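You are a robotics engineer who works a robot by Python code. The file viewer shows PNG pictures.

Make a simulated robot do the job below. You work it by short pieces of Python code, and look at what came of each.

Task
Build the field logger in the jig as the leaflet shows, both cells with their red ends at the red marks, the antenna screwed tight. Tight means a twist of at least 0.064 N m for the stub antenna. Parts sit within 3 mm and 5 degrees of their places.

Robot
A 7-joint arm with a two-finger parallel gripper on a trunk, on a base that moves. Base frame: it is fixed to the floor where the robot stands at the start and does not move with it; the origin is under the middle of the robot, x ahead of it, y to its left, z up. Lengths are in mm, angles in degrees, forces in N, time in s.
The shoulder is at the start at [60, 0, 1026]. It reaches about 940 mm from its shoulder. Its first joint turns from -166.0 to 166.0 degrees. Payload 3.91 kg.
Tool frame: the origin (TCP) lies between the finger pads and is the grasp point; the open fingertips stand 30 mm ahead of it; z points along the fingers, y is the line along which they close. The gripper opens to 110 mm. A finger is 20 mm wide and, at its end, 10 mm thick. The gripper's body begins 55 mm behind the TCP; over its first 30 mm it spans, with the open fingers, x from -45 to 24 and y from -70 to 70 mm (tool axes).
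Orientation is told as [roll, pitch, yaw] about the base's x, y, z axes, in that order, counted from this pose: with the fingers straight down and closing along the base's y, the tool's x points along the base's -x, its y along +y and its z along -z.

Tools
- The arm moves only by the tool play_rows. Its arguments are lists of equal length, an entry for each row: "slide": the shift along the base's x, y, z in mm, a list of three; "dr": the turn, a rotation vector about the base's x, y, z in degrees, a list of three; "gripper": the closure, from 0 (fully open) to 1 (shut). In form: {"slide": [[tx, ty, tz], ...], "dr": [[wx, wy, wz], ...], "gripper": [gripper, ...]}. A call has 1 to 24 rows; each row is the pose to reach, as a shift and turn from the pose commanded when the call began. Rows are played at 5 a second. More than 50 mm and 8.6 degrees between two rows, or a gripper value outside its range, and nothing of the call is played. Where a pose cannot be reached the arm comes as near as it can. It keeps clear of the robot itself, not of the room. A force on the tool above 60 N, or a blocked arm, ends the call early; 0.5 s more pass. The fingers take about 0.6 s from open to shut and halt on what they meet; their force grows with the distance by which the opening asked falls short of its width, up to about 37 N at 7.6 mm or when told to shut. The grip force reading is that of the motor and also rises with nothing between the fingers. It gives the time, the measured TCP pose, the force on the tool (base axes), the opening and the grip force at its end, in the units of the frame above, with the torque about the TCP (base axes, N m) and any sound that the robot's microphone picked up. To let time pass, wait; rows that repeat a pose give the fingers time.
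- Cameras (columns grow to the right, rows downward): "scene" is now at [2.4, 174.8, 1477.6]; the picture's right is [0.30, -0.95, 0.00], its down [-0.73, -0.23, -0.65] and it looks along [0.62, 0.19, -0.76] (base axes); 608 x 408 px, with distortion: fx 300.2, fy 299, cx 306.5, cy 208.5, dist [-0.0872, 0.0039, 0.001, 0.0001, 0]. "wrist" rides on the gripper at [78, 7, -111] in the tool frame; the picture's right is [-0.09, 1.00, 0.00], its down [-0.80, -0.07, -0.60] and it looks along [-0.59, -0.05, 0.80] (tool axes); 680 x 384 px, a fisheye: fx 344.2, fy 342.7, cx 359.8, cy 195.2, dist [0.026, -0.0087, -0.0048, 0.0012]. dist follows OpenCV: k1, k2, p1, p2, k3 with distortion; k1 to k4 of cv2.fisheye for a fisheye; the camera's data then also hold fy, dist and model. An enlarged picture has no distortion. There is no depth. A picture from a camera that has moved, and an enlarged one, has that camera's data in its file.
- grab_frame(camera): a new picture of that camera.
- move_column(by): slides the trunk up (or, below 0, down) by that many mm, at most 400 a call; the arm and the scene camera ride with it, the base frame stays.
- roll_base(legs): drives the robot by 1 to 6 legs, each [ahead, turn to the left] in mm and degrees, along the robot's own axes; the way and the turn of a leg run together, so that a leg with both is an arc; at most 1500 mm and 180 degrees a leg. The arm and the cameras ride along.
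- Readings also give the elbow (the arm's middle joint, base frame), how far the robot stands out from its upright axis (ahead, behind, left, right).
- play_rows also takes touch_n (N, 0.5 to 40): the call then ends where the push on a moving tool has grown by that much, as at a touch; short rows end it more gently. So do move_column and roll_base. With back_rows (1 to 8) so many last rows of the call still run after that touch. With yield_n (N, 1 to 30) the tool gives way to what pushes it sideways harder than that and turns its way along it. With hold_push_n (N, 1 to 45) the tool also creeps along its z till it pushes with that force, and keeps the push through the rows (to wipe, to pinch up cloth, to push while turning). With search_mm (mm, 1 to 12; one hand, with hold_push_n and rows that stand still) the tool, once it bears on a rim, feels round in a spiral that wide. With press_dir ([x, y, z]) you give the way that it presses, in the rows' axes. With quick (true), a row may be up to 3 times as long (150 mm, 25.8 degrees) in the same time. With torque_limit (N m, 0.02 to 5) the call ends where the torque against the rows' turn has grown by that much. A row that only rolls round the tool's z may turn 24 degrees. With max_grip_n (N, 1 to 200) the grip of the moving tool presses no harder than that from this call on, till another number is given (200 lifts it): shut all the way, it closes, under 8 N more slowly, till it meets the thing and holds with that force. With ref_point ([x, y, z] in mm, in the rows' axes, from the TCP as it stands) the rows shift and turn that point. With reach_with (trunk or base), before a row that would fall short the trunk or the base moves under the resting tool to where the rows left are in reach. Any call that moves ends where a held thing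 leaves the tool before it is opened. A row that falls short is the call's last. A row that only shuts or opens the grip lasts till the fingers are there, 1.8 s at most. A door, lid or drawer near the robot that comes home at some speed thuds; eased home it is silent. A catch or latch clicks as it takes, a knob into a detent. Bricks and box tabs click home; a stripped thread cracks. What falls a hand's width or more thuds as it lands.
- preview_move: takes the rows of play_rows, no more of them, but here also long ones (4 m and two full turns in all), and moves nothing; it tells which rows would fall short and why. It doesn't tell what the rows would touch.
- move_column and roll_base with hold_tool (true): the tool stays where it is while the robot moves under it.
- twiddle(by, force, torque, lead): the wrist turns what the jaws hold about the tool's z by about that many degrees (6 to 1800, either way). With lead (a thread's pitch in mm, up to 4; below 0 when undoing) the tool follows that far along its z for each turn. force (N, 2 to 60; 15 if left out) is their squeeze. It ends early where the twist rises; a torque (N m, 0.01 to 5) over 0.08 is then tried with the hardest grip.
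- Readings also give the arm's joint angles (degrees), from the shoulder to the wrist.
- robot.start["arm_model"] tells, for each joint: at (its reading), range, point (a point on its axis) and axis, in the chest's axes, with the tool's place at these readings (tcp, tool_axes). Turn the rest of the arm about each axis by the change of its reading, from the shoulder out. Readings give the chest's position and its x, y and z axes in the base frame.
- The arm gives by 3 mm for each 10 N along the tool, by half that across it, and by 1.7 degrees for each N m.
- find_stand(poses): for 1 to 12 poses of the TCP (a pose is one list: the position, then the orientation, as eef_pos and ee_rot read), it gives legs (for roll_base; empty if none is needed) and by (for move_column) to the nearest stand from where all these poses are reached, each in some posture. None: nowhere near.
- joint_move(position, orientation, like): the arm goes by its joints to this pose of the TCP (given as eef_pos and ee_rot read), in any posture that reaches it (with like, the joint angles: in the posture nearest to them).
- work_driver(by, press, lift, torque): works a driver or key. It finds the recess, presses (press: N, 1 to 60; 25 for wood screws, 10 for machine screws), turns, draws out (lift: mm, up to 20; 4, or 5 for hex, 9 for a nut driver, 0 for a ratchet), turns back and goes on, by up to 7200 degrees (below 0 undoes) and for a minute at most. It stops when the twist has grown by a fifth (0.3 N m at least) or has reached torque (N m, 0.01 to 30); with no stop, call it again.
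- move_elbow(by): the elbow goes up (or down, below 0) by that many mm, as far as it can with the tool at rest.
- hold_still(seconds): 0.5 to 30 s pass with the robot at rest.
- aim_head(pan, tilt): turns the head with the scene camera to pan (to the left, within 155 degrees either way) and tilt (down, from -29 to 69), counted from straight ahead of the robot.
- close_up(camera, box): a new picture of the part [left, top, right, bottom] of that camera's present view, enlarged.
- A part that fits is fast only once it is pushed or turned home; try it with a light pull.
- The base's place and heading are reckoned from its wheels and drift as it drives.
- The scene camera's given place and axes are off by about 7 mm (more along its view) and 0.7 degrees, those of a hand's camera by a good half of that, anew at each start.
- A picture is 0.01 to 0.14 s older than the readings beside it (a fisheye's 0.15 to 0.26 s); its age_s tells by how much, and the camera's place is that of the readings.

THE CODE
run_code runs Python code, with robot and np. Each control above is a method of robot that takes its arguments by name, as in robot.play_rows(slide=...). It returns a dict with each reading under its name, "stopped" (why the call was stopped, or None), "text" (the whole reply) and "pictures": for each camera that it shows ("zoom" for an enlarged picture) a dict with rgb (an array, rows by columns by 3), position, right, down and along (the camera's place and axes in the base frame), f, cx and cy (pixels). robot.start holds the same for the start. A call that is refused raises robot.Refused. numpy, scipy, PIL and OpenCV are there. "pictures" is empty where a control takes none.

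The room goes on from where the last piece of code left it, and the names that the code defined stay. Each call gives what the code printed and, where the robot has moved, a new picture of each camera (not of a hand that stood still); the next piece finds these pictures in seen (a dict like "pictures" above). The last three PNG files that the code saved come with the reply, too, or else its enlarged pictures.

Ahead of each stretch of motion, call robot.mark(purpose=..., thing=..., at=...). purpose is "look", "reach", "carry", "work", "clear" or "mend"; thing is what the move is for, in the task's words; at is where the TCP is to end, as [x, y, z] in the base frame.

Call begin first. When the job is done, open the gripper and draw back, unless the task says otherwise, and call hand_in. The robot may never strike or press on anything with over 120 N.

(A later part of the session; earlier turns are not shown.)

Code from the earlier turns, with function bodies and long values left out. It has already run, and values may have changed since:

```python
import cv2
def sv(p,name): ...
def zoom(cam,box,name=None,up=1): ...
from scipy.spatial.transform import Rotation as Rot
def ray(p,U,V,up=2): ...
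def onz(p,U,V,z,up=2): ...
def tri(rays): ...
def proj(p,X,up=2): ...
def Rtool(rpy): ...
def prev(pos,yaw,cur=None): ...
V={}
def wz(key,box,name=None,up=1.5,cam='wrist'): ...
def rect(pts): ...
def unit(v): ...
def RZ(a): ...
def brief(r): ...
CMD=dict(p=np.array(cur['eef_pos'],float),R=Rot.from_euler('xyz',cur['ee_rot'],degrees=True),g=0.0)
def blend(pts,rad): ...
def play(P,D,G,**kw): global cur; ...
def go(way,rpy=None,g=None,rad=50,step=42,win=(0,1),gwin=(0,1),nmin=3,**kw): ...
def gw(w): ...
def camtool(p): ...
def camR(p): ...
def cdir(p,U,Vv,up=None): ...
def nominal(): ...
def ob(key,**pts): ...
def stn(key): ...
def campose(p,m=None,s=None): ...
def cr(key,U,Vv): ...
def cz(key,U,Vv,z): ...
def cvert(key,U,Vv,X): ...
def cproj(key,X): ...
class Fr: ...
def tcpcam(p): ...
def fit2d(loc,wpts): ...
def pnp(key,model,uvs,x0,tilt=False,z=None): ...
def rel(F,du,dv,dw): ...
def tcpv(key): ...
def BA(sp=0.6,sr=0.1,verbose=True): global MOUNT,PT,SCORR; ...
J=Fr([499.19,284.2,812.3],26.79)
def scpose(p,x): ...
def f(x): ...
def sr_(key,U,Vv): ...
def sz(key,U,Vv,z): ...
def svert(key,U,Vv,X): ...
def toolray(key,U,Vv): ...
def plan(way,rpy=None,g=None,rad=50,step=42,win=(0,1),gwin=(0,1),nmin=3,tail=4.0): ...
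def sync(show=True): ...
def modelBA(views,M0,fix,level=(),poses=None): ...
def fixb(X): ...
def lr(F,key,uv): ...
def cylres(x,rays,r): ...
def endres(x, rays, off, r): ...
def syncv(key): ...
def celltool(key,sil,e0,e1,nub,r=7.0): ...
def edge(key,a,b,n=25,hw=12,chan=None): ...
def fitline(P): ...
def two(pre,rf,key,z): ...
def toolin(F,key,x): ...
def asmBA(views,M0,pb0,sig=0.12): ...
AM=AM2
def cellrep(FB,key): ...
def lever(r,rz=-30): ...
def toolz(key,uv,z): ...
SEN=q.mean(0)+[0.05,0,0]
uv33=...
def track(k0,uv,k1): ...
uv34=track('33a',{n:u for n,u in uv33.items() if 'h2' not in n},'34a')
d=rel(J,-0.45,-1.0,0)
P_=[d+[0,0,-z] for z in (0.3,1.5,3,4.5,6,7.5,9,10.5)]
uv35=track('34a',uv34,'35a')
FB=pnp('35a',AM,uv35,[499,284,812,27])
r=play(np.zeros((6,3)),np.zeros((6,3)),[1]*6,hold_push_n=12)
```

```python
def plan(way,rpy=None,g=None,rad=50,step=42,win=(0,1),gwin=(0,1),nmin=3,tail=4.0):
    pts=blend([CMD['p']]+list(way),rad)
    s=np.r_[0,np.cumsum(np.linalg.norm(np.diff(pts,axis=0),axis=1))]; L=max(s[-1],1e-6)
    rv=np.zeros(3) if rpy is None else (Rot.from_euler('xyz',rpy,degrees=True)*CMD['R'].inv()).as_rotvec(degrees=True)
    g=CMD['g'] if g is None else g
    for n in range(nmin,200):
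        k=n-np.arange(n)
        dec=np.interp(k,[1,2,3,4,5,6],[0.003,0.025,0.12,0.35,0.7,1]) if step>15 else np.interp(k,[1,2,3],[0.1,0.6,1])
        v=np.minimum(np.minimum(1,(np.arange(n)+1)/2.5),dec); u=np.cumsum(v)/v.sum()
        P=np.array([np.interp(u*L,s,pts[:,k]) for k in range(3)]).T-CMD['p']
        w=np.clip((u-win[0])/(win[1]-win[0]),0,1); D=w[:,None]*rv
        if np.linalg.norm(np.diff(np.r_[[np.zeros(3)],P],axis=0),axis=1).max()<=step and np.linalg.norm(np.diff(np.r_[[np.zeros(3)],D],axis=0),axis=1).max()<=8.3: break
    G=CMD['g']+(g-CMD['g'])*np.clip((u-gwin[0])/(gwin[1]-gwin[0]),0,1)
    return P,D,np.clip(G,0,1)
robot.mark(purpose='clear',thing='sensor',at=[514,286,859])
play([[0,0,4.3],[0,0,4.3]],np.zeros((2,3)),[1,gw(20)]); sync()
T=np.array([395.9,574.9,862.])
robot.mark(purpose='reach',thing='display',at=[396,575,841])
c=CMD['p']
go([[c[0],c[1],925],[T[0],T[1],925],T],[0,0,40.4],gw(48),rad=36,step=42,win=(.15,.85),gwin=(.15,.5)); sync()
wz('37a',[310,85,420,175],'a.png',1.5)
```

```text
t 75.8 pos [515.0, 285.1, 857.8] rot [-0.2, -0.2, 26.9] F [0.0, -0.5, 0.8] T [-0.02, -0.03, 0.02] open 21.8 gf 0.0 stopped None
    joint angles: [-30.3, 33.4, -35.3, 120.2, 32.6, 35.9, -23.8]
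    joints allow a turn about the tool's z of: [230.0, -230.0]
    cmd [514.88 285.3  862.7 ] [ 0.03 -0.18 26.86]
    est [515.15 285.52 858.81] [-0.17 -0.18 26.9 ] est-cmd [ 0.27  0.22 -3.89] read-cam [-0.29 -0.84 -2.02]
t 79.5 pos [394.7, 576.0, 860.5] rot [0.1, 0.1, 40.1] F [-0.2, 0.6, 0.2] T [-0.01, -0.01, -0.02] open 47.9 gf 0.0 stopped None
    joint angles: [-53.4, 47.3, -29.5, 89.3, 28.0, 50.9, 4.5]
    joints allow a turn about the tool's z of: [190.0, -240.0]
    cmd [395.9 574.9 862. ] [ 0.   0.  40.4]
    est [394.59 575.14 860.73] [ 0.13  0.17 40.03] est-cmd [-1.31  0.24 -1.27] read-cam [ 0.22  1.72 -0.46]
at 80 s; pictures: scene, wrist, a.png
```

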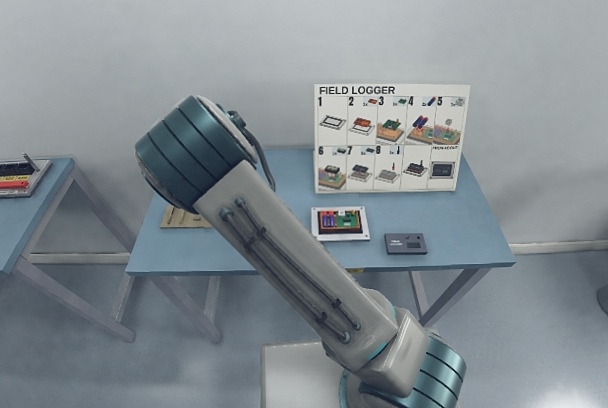

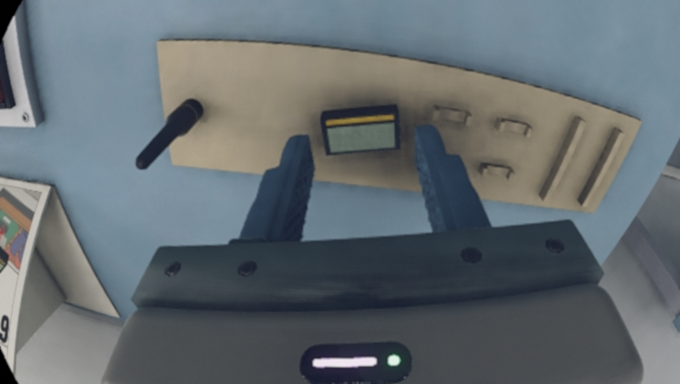

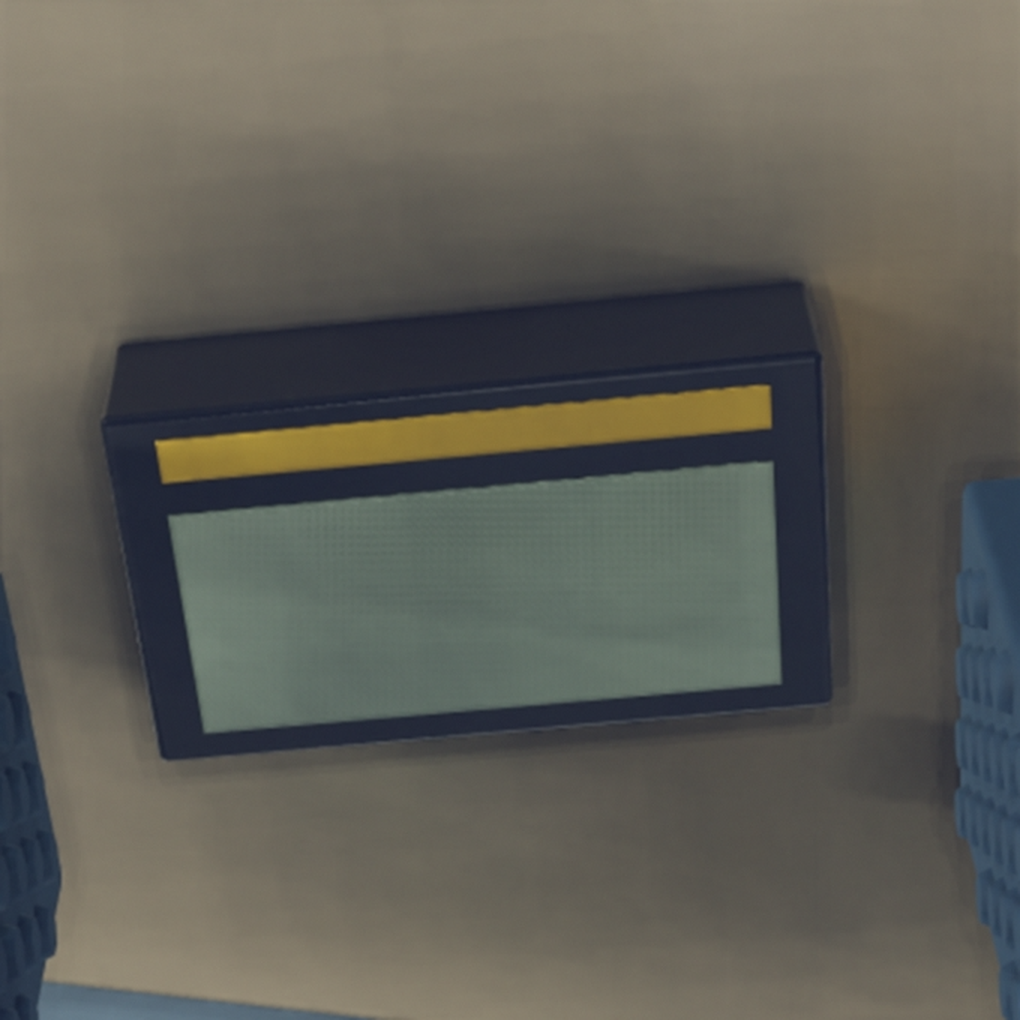

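```python
for z in (817.0,):
    c=rect([cz('37a',*a,z) for a in [(833,702),(163,760),(102,421),(821,354)]]); DF=Fr(c,40.4)
    print('screen',[DF.loc(cz('37a',*a,z)) for a in [(782,683),(204,734),(167,515),(774,461)]])
    print('stripe',[DF.loc(cz('37a',*a,z)) for a in [(772,428),(162,484),(154,440),(771,384)]])
    print(cvert('37a',803,281,cz('37a',821,354,z)),cvert('37a',120,345,cz('37a',102,421,z)))
wz('37l6',[314,160,350,192],'a.png',2,'scene')
wz('37l7',[346,160,380,190],'b.png',2,'scene')
wz('37la',[428,156,460,184],'c.png',2,'scene')
```

```text
centre [394.6  573.55 817.  ] L 39.65 W 21.55 yaw(long) 40.22 yaw(short) 40.36 sides [39.69 21.55 39.62 21.56]
screen [array([-16.91,   9.28,   0.  ]), array([17.17,  9.22,  0.  ]), array([17.12, -4.9 ,  0.  ]), array([-17.01,  -4.71,   0.  ])]
stripe [array([-16.98,  -6.68,   0.  ]), array([17.1 , -6.79,  0.  ]), array([17.12, -9.44,  0.  ]), array([-17.04,  -9.26,   0.  ])]
[373.62 581.68 806.42] [399.17 551.49 806.3 ]
at 80 s; pictures: a.png, b.png, c.png
```

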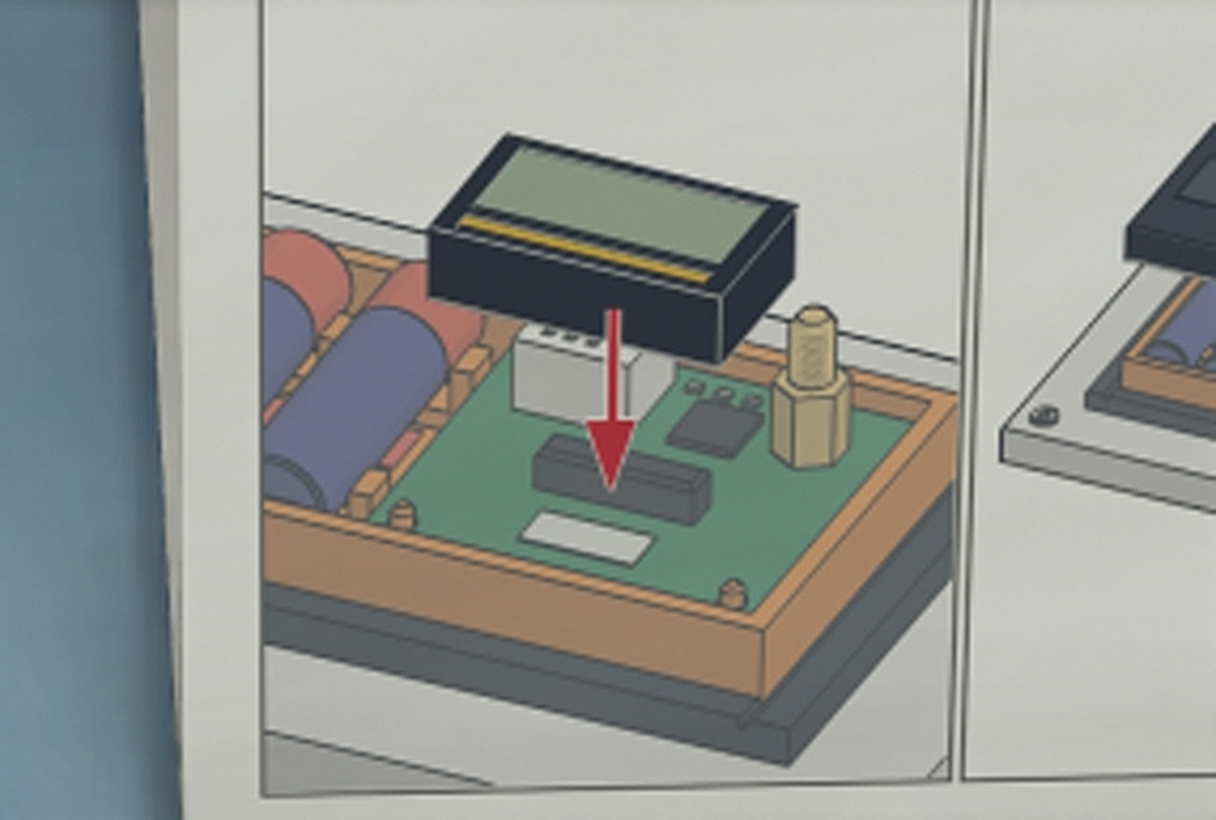

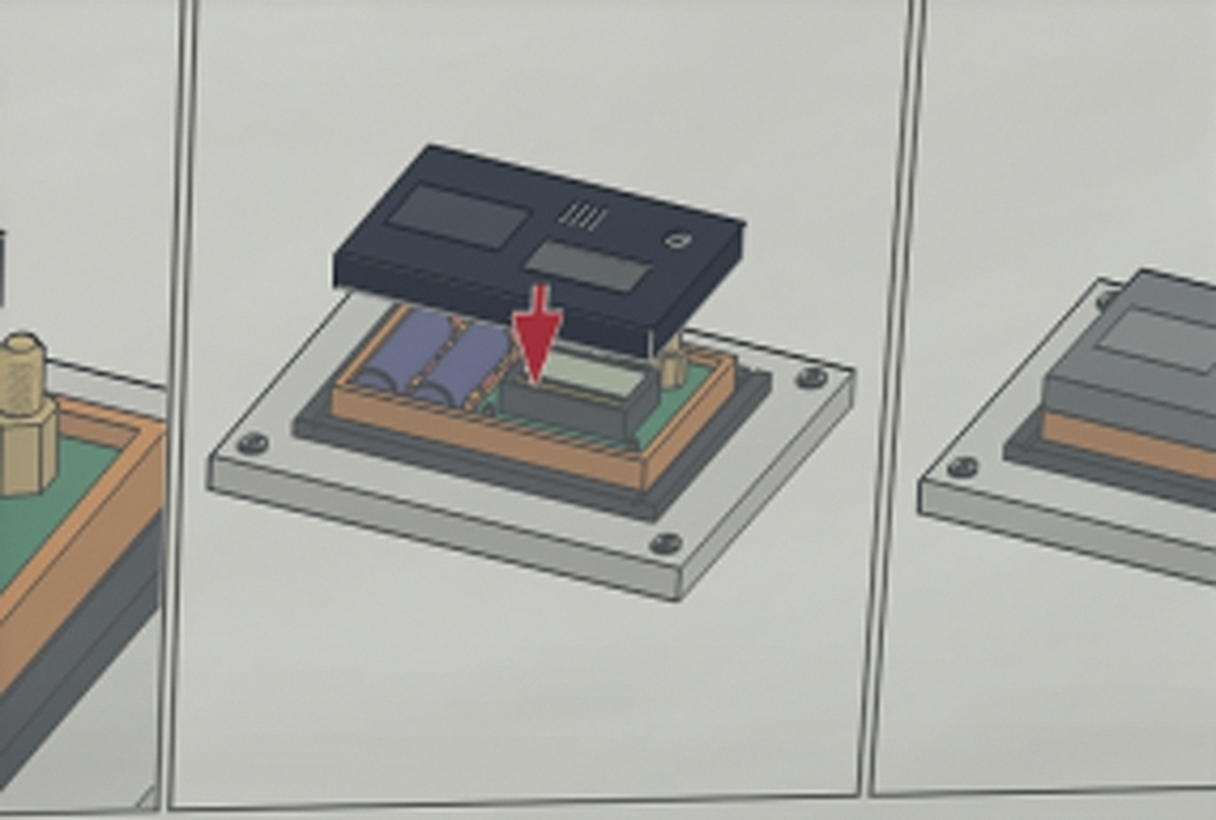

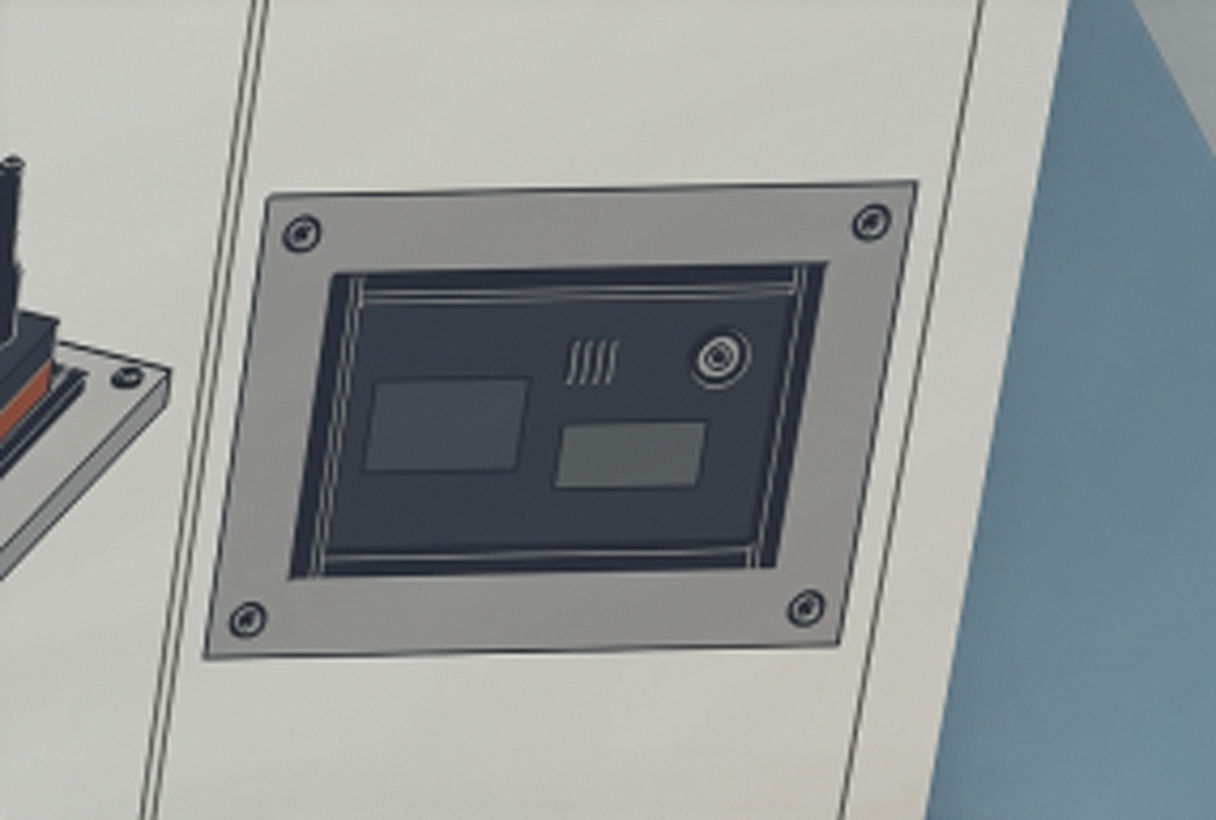

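```python
a_=np.radians(26.9); eu=np.array([np.sin(a_),-np.cos(a_),0]); ev=np.array([np.cos(a_),np.sin(a_),0]); l=np.radians(30)
eup=ev*np.sin(l)+np.array([0,0,1])*np.cos(l); nl=np.cross(eu,eup); L0=np.array([761.3,13.1,804.5])
def leaf(key,uv):
    o,d=sr_(key,*uv); X=o+d*((L0-o)@nl)/(d@nl); return np.array([(X-L0)@eu,(X-L0)@eup])
wb=11.6
def PBw(u,v,w): return np.array([18.71+u,0.16+v,wb+w])
P6=[((49.7,-28.7,14.5),(765,629)),((57.4,-36.3,6),(791,729)),((57.4,-36.3,0),(789,766)),(AM['PlNL'],(521,541)),(AM['PlFL'],(545,511)),(AM['PlFR'],(657,534)),(AM['PlNR'],(636,565)),(PBw(-11,-6.4,0),(532,488)),(PBw(11,-6.4,0),(696,525)),(PBw(11,-1.45,0),(711,506)),(AM['PsmaT'],(815,315)),(PBw(-21,8.2,0),(513,409)),(PBw(27.45,25.3,0),(912,420))]
def fitaff(key,PP):
    X=np.array([np.r_[p,1] for p,u in PP]); Y=np.array([leaf(key,u) for p,u in PP]); A=np.linalg.lstsq(X,Y,rcond=None)[0]
    print(A.T,'res',np.linalg.norm(X@A-Y,axis=1)/np.linalg.norm(A[:3,0])); return A
A=fitaff('37l6',P6)
def solve(A,y,ax,val):
    free=[i for i in range(3) if i!=ax]; x=np.linalg.solve(A[free].T,y-A[3]-A[ax]*val); out=np.zeros(3); out[free]=x; out[ax]=val; return out
top=np.mean([leaf('37l6',u) for u in [(509,133),(798,206),(722,296),(428,230)]],0)
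print('display top centre (u given)',solve(A,top,0,18.71),'arrow',solve(A,leaf('37l6',(611,492)),0,18.71))
for u,du in (((428,230),-19.9),((722,296),19.9),((509,133),-19.9),((798,206),19.9)): print(solve(A,leaf('37l6',u),0,18.71+du))
P7=[((-66,-46,1.5),(253,442)),((66,-46,1.5),(666,542)),((66,46,1.5),(811,376)),((49.7,-28.7,14.5),(645,459)),((-49.7,-28.7,14.5),(333,386)),((49.7,28.7,14.5),(736,357)),((57.4,-36.3,0),(654,521)),((-57.4,-36.3,0),(293,435)),((74,-54,-12),(679,600)),((74,-54,0),(680,569)),((-74,-54,0),(208,457))]
A7=fitaff('37l7',P7)
for u,w in (((500,416),wb),((625,444),wb),((500,381),wb+10.7),((626,409),wb+10.7),((661,368),wb+10.7)): print(solve(A7,leaf('37l7',u),2,w))
```

```text
[[   0.81    0.36    0.03 -384.29]
 [  -0.21    0.48    0.75   40.37]] res [0.29 0.14 0.08 0.22 0.17 0.43 0.09 0.54 0.34 0.36 0.13 0.29 0.2 ]
display top centre (u given) [ 18.71 -11.89  59.89] arrow [18.71 -7.83 14.81]
[ -1.19 -25.06  61.12]
[ 38.61 -23.12  60.22]
[-1.19  0.29 59.43]
[38.61  0.35 58.79]
[[   0.36    0.17    0.01 -291.26]
 [  -0.1     0.21    0.34   54.19]] res [0.76 0.36 0.19 0.55 0.62 0.16 0.5  0.34 0.63 0.8  1.33]
[ -0.4  -20.21  11.6 ]
[ 38.71 -19.36  11.6 ]
[ -1.75 -18.79  22.3 ]
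[ 37.54 -17.8   22.3 ]
[37.46  4.71 22.3 ]
at 80 s; pictures: none, as the robot has not moved
```

```python
for a,b in [((262,5),(263,795)),((975,5),(950,778)),((614,310),(611,492))]:
    p,q=leaf('37l6',a),leaf('37l6',b); print((p-q)[0]/(p-q)[1])
sh=np.mean([(leaf('37l6',a)-leaf('37l6',b))[0]/(leaf('37l6',a)-leaf('37l6',b))[1] for a,b in [((262,5),(263,795)),((975,5),(950,778))]])
def lx(key,uv): p=leaf(key,uv); return p[0]-sh*p[1]
X=np.array([[p[0],p[1],1] for p,u in P6]); y=np.array([lx('37l6',u) for p,u in P6]); cf=np.linalg.lstsq(X,y,rcond=None)[0]; print(cf,(X@cf-y)/cf[0])
for nm,us in dict(top=[(509,133),(798,206),(722,296),(428,230)],bot=[(429,297),(794,274)],arrow=[(611,492),(614,310)]).items():
    print(nm,(np.mean([lx('37l6',u) for u in us])-cf[2]-cf[0]*18.71)/cf[1])
```

```text
0.001875023761224132
0.0006131075140690958
0.002156044436730179
[   0.81    0.36 -383.92] [-0.27  0.06  0.21  0.04 -0.19  0.16 -0.01  0.62 -0.31 -0.15 -0.52 -0.13  0.51]
top -7.881591686660128
bot -8.476983126458626
arrow -7.601201244876577
at 80 s; pictures: none, as the robot has not moved
```

```python
syncv('37a')
T=np.array([394.6,573.55,841.0])
go([T+[0,0,10],T],[0,0,40.3],gw(47),rad=5,step=8,win=(0,.5),touch_n=4); sync()
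wz('38a',[310,105,420,195],'a.png',1.5)
```

```text
tcpv [394.48 574.28 860.96] [ 0.16  0.23 39.96]
t 81.1 pos [395.5, 575.0, 841.6] rot [0.2, -0.2, 40.6] F [-0.6, -0.6, 0.7] T [0.02, -0.02, 0.0] open 46.8 gf 0.1 stopped None
    joint angles: [-53.5, 49.1, -29.6, 89.9, 29.8, 48.8, 2.6]
    joints allow a turn about the tool's z of: [190.0, -240.0]
    cmd [394.6  573.55 841.  ] [ 0.   0.  40.3]
    est [396.23 574.8  841.6 ] [ 0.15 -0.18 40.57] est-cmd [1.63 1.25 0.6 ] read-cam [-1.46  0.39 -0.  ]
at 81 s; pictures: scene, wrist, a.png
```

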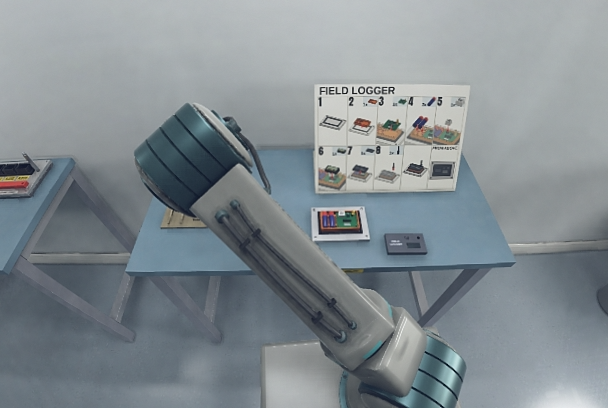

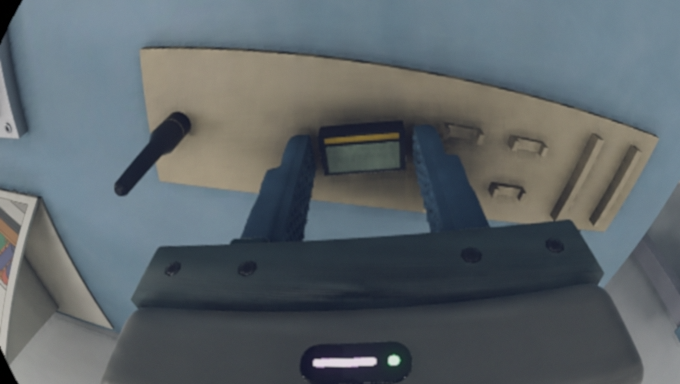

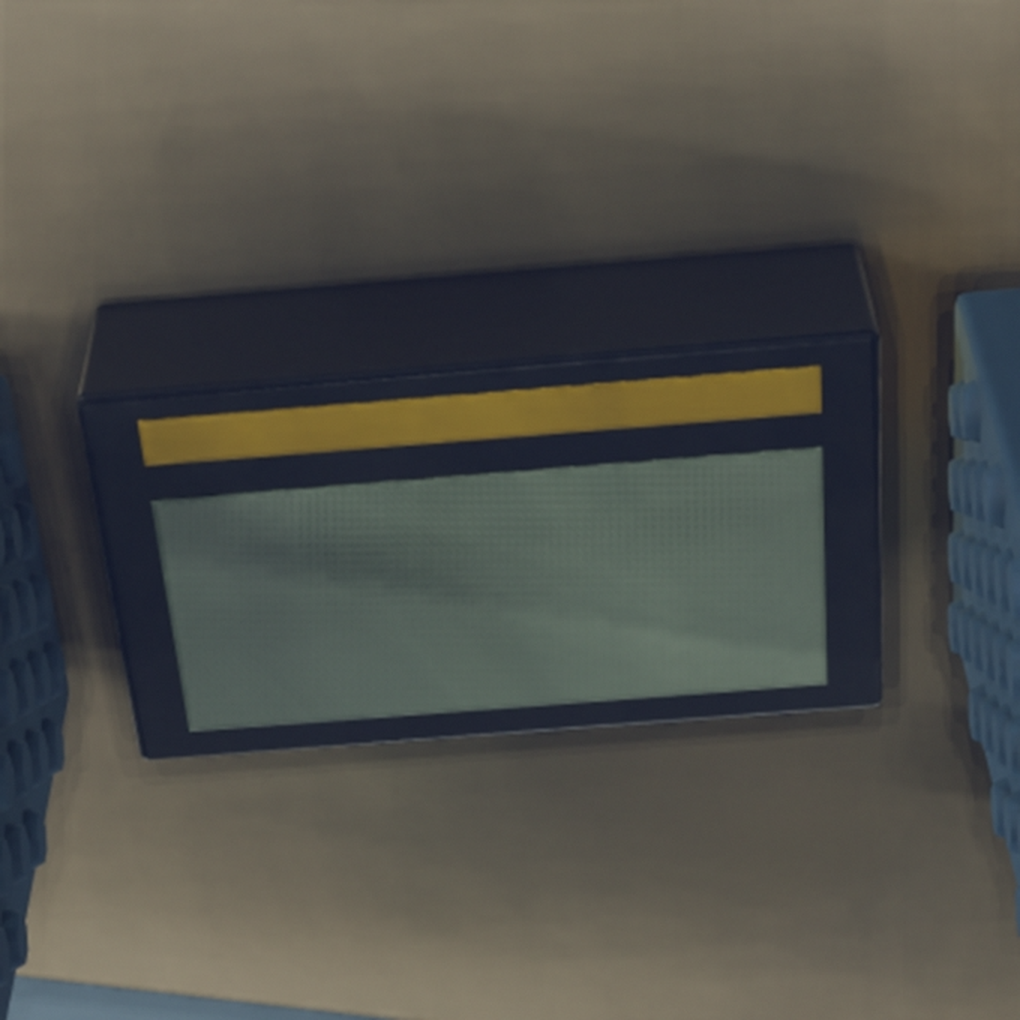

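```python
play(np.zeros((2,3)),np.zeros((2,3)),[1,1],max_grip_n=24); sync()
wz('39a',[310,105,420,195],'a.png',1.5)
```

```text
t 82.1 pos [395.4, 575.4, 841.4] rot [0.2, -0.2, 40.6] F [0.1, -0.3, 0.7] T [-0.01, 0.0, 0.01] open 39.0 gf 22.0 stopped None
    mean force: [0.28, -0.2, 0.06]
    joint angles: [-53.5, 49.2, -29.6, 89.8, 29.8, 48.8, 2.6]
    joints allow a turn about the tool's z of: [190.0, -240.0]
    cmd [396.23 574.8  841.6 ] [ 0.15 -0.18 40.57]
    est [396.14 575.18 841.39] [ 0.14 -0.17 40.57] est-cmd [-0.09  0.38 -0.21] read-cam [-1.47  0.44  0.01]
at 82 s; pictures: scene, wrist, a.png
```

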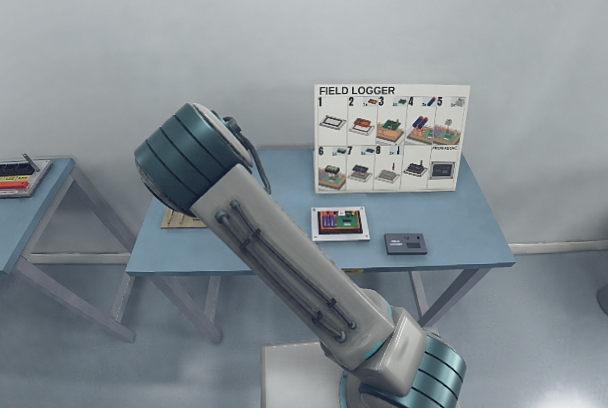

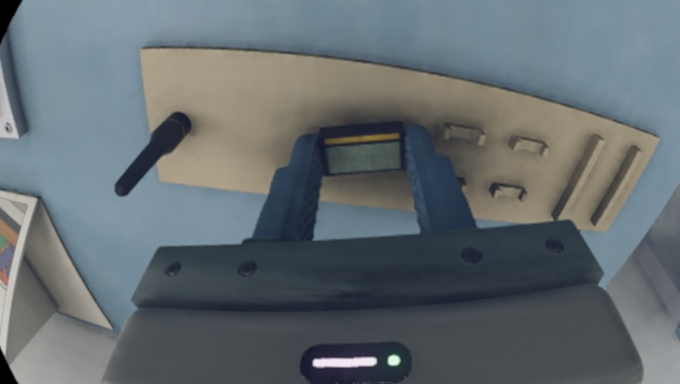

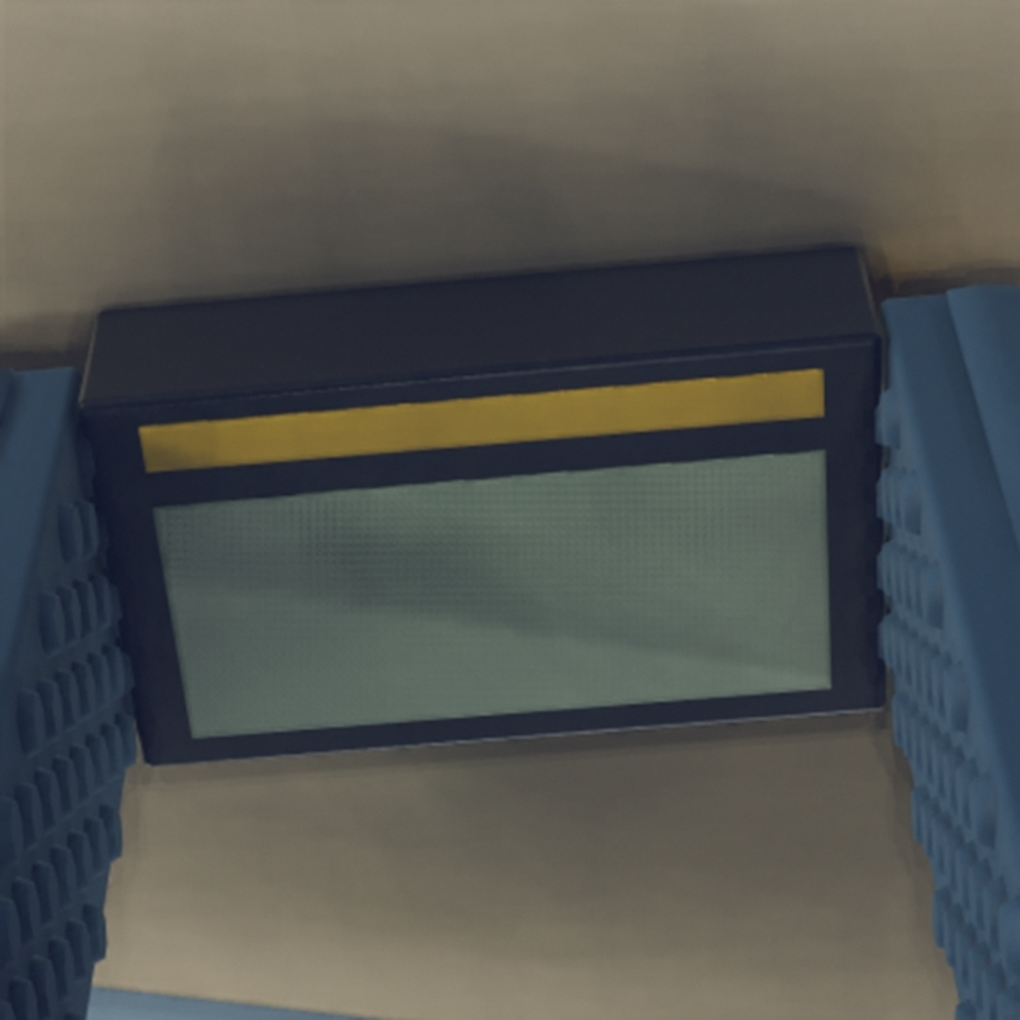

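```python
for z in (24.4,25.2):
    q=np.array([toolz('39a',u,z) for u in [(884,709),(146,766),(82,411),(882,337)]]); g_=np.array([toolz('39a',u,z) for u in [(832,688),(192,738),(138,427),(824,368)]])
    print(q.mean(0),q[0]-q[1],q[3]-q[2],q[3]-q[0],g_.mean(0),g_[0]-g_[1],g_[3]-g_[2])
DIS=np.array([toolz('39a',u,24.7) for u in [(832,688),(192,738),(138,427),(824,368)]]).mean(0); print(DIS)
BJ=Fr([499.4,285.0,812.4],26.8)
T=BJ.w(18.71+DIS[1],-8.0+DIS[0],0); T[2]=868.0; print(T)
robot.mark(purpose='carry',thing='display',at=[T[0],T[1],858])
c=CMD['p']
go([[c[0],c[1],930],[T[0],T[1],930],T],[0,0,26.8],rad=38,step=42,win=(.2,.85)); sync()
wz('40a',[255,70,500,220],'a.png',2)
```

```text
[-0.64  0.08 24.4 ] [-0.02 39.58  0.  ] [ 0.35 39.65  0.  ] [21.64  0.16  0.  ] [-0.5   0.02 24.4 ] [ 0.   34.14  0.  ] [ 0.07 34.15  0.  ]
[-1.1   0.04 25.2 ] [-0.02 39.81  0.  ] [ 0.35 39.88  0.  ] [21.76  0.16  0.  ] [-0.95 -0.01 25.2 ] [ 0.   34.33  0.  ] [ 0.07 34.35  0.  ]
[-0.67  0.01 24.7 ]
[500.1  264.38 868.  ]
t 85.6 pos [500.8, 264.8, 867.1] rot [0.0, -0.1, 26.7] F [0.3, 0.9, 0.0] T [0.0, 0.01, 0.0] open 39.0 gf 22.0 stopped None
    joint angles: [-31.1, 30.0, -37.2, 124.6, 31.9, 34.8, -25.3]
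    joints allow a turn about the tool's z of: [230.0, -230.0]
    cmd [500.1  264.38 868.  ] [ 0.   0.  26.8]
    est [500.56 264.07 867.25] [-0.05 -0.09 26.72] est-cmd [ 0.45 -0.32 -0.75] read-cam [ 0.49  1.46 -0.31]
at 86 s; pictures: scene, wrist, a.png
```

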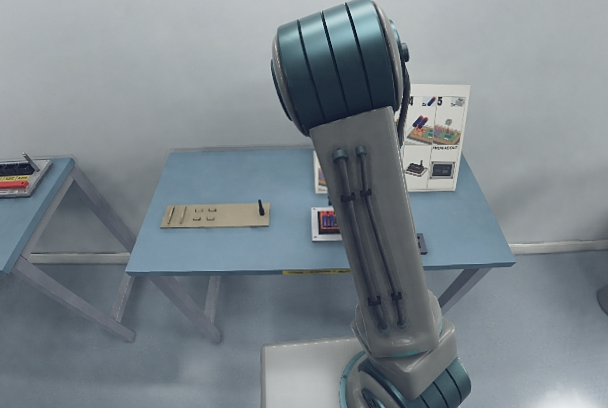

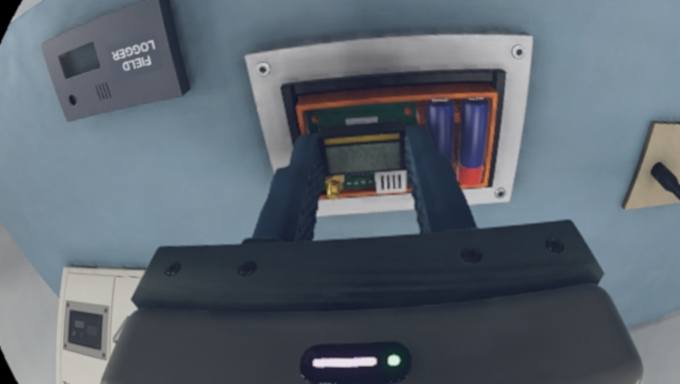

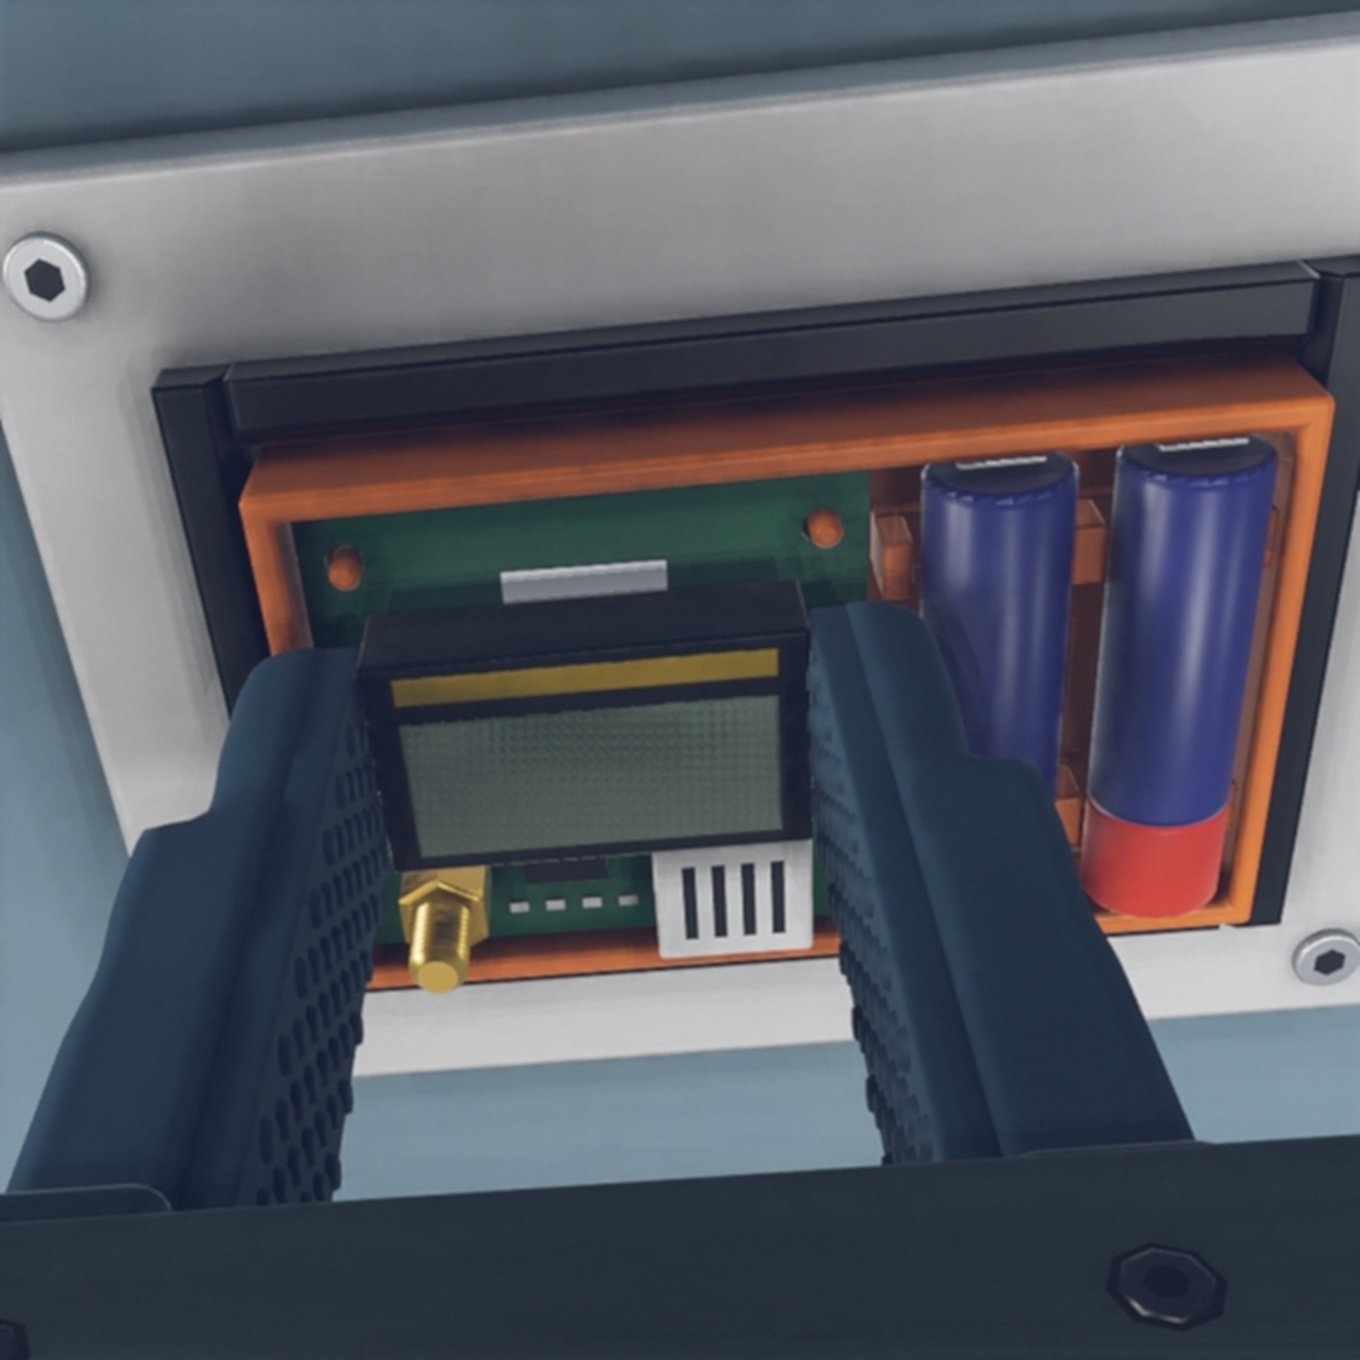

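```python
uv40=dict(bNR=(238,503),bNL=(1336,398),bFL=(1249,920),pegL=(825,531),pegR=(344,574),cNR=(1002,462),cNL=(1204,443),PlNR=(500,573),PlNL=(667,561),PsmaT=(438,976),PhexN=(440,882))
FB=pnp('40a',AM,uv40,[499,284,812,27])
print('display bottom',toolin(FB,'40a',[DIS[0],DIS[1],35.4]),tcpv('40a')[1].as_euler('xyz',degrees=True)-[0,0,FB.yaw])
z=FB.c[2]
print('label',FB.loc(cz('40a',500,573,z+11.69))-AM['PlNR'],FB.loc(cz('40a',667,561,z+11.69))-AM['PlNL'],'sma',FB.loc(cz('40a',438,976,z+31.77))-AM['PsmaT'])
print('sensor',np.mean([FB.loc(cz('40a',*u,z+22.3)) for u in [(786,931),(686,939),(682,868),(785,861)]],0))
print(np.mean([toolz('40a',u,24.7) for u in [(782,829),(419,857),(390,681),(778,648)]],0))
```

```text
pnp 40a [499.39 283.83 811.85  26.77] res [0.36 0.06 0.19 0.16 0.16 0.05 0.09 0.22 0.25 0.49 0.25]
display bottom [18.76 -7.7  20.16] [-0.1  -0.08 -0.04]
label [-0.06 -0.23  0.  ] [-0.22  0.14  0.  ] sma [ 0.39 -0.33  0.  ]
sensor [ 6.08 15.34 22.3 ]
[-0.65 -0.08 24.7 ]
at 86 s; pictures: none, as the robot has not moved
```

```python
d=rel(J,0.05,-0.25,0)
P_=[d+[0,0,-z] for z in (1,2.5,4,5.5,7,8.5,10)]
r=play(P_,np.zeros((7,3)),[1]*7,touch_n=3); sync()
wz('41a',[255,70,500,220],'a.png',2)
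uv41=track('40a',uv40,'41a')
FB=pnp('41a',AM,uv41,[499,284,812,27]); X=toolin(FB,'41a',[DIS[0],DIS[1],35.4]); print(X)
if abs(X[0]-18.75)<0.7 and abs(X[1]+7.95)<0.7:
    robot.mark(purpose='work',thing='display, pushed onto its header',at=[500,264,858])
    r=play(np.zeros((6,3)),np.zeros((6,3)),[1]*6,hold_push_n=14); lever(r,-35); sync()
    wz('42a',[255,70,500,220],'a.png',2)
```

```text
t 86.9 pos [498.4, 264.1, 865.0] rot [0.0, -0.2, 26.7] F [0.6, 0.7, 0.6] T [0.0, -0.03, 0.02] open 39.0 gf 21.7 stopped stopped in row 4: the force on the tool changed by as much as was asked; the commanded pose now lies on the row's line, as far along as the tool got
    joint angles: [-30.8, 30.2, -36.8, 124.9, 32.3, 34.3, -25.6]
    joints allow a turn about the tool's z of: [230.0, -230.0]
    stopped in row 4: the force on the tool changed by as much as was asked; the commanded pose now lies on the row's line, as far along as the tool got
    cmd [498.4 264.1 865. ] [-0.  -0.2 26.7]
    est [498.75 263.57 864.64] [-0.02 -0.09 26.71] est-cmd [ 0.35 -0.53 -0.36] read-cam [-0.7   1.06  0.73]
pnp 41a [491.62 278.67 829.09  25.67] res [ 6.19  6.17  5.86  1.57  4.91  3.35  5.1  33.88 32.    4.89  4.6 ]
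[17.33  0.64 -0.22]
at 87 s; pictures: scene, wrist, a.png
```

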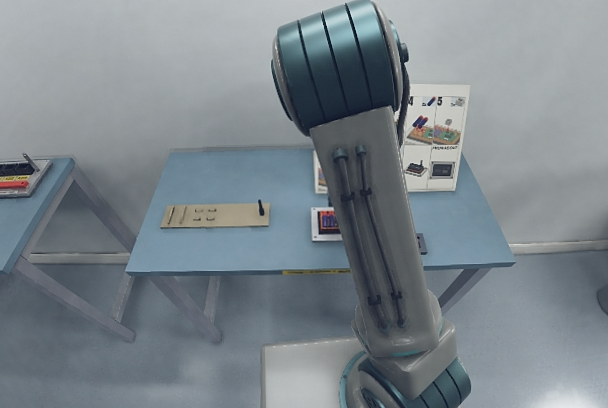

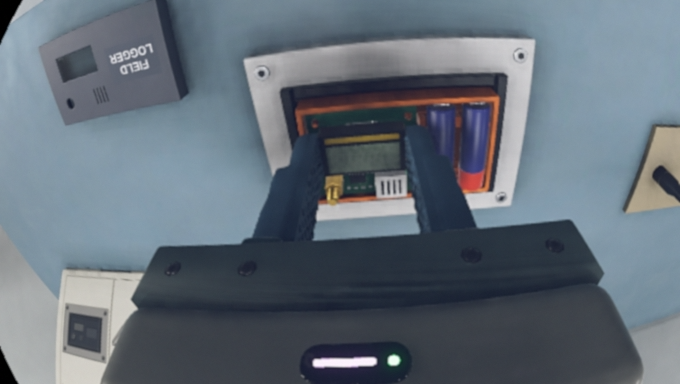

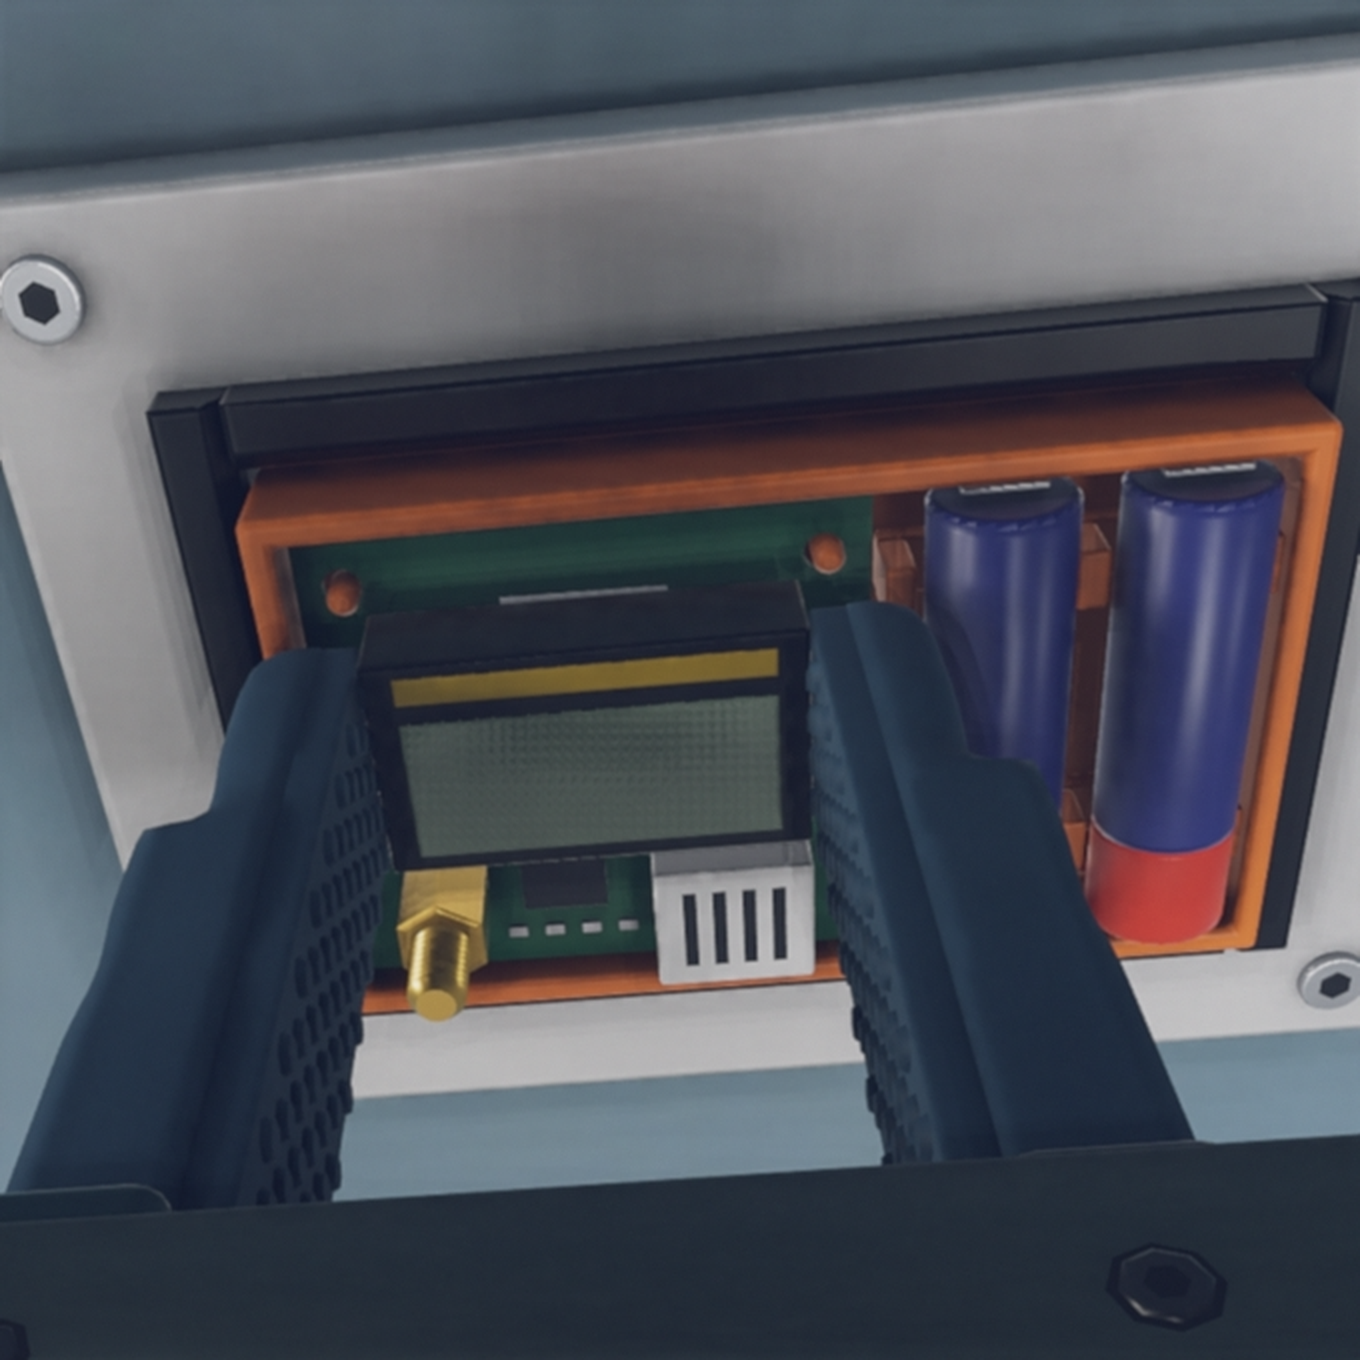

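```python
uv41.update(PlNR=(499,598),PlNL=(668,586)); print({n:np.round(u).tolist() for n,u in uv41.items()})
FB=pnp('41a',AM,uv41,[499,284,812,27]); X=toolin(FB,'41a',[DIS[0],DIS[1],35.4]); print(X,tcpv('41a')[1].as_euler('xyz',degrees=True)-[0,0,FB.yaw])
```

```text
{'bNR': [235.0, 529.0], 'bNL': [1344.0, 423.0], 'bFL': [1255.0, 944.0], 'pegL': [827.0, 556.0], 'pegR': [342.0, 599.0], 'cNR': [1006.0, 487.0], 'cNL': [1210.0, 468.0], 'PlNR': [499, 598], 'PlNL': [668, 586], 'PsmaT': [436.0, 1004.0], 'PhexN': [420.0, 884.0]}
pnp 41a [499.17 283.72 811.59  26.39] res [0.92 0.16 0.64 0.35 0.61 0.18 0.05 0.22 0.54 0.19 2.68]
[18.5  -8.59 17.29] [-0.03  0.02  0.33]
at 87 s; pictures: none, as the robot has not moved
```

```python
uv41.update(PhexN=(438,908))
FB=pnp('41a',AM,uv41,[499,284,812,27]); X=toolin(FB,'41a',[DIS[0],DIS[1],35.4]); print(X,tcpv('41a')[1].as_euler('xyz',degrees=True)-[0,0,FB.yaw])
```

```text
pnp 41a [499.26 283.99 811.66  26.77] res [0.39 0.1  0.32 0.17 0.17 0.08 0.05 0.22 0.28 0.52 0.31]
[18.65 -8.92 17.21] [-0.03  0.02 -0.06]
at 87 s; pictures: none, as the robot has not moved
```

```python
robot.mark(purpose='work',thing='display, pushed onto its header',at=[500,264,858])
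d=rel(J,0.1,0.9,0)
play([d,d],np.zeros((2,3)),[1,1])
r=play(np.zeros((6,3)),np.zeros((6,3)),[1]*6,hold_push_n=13); lever(r,-35); sync()
wz('42a',[255,70,500,220],'a.png',2)
```

```text
t 87.4 pos [499.8, 263.4, 865.0] rot [0.0, -0.1, 26.7] F [-0.4, 0.8, -0.9] T [-0.01, -0.01, 0.0] open 39.0 gf 22.7 stopped None
    joint angles: [-30.7, 30.3, -36.8, 124.7, 32.3, 34.4, -25.6]
    joints allow a turn about the tool's z of: [230.0, -230.0]
    cmd [499.6  263.89 864.64] [-0.02 -0.09 26.71]
t 88.8 pos [498.0, 265.2, 859.7] rot [0.0, -0.2, 26.7] F [-1.5, -1.3, 11.5] T [0.0, 0.06, 0.02] open 39.0 gf 21.9 stopped None
    mean force: [-0.71, -0.57, 8.69]
    joint angles: [-29.8, 31.1, -35.8, 124.7, 33.1, 33.6, -26.2]
    joints allow a turn about the tool's z of: [230.0, -230.0]
    heard: snap
    cmd [498.  265.2 859.7] [-0.  -0.2 26.7]
contact at (u,v) from TCP [-3.83  1.2   0.  ] F [ 0.48 -1.92 11.5 ]
    est [499.07 265.03 860.04] [ 0.07 -0.21 26.72] est-cmd [ 1.07 -0.17  0.34] read-cam [-2.14  0.33 -0.68]
at 89 s; pictures: scene, wrist, a.png
```

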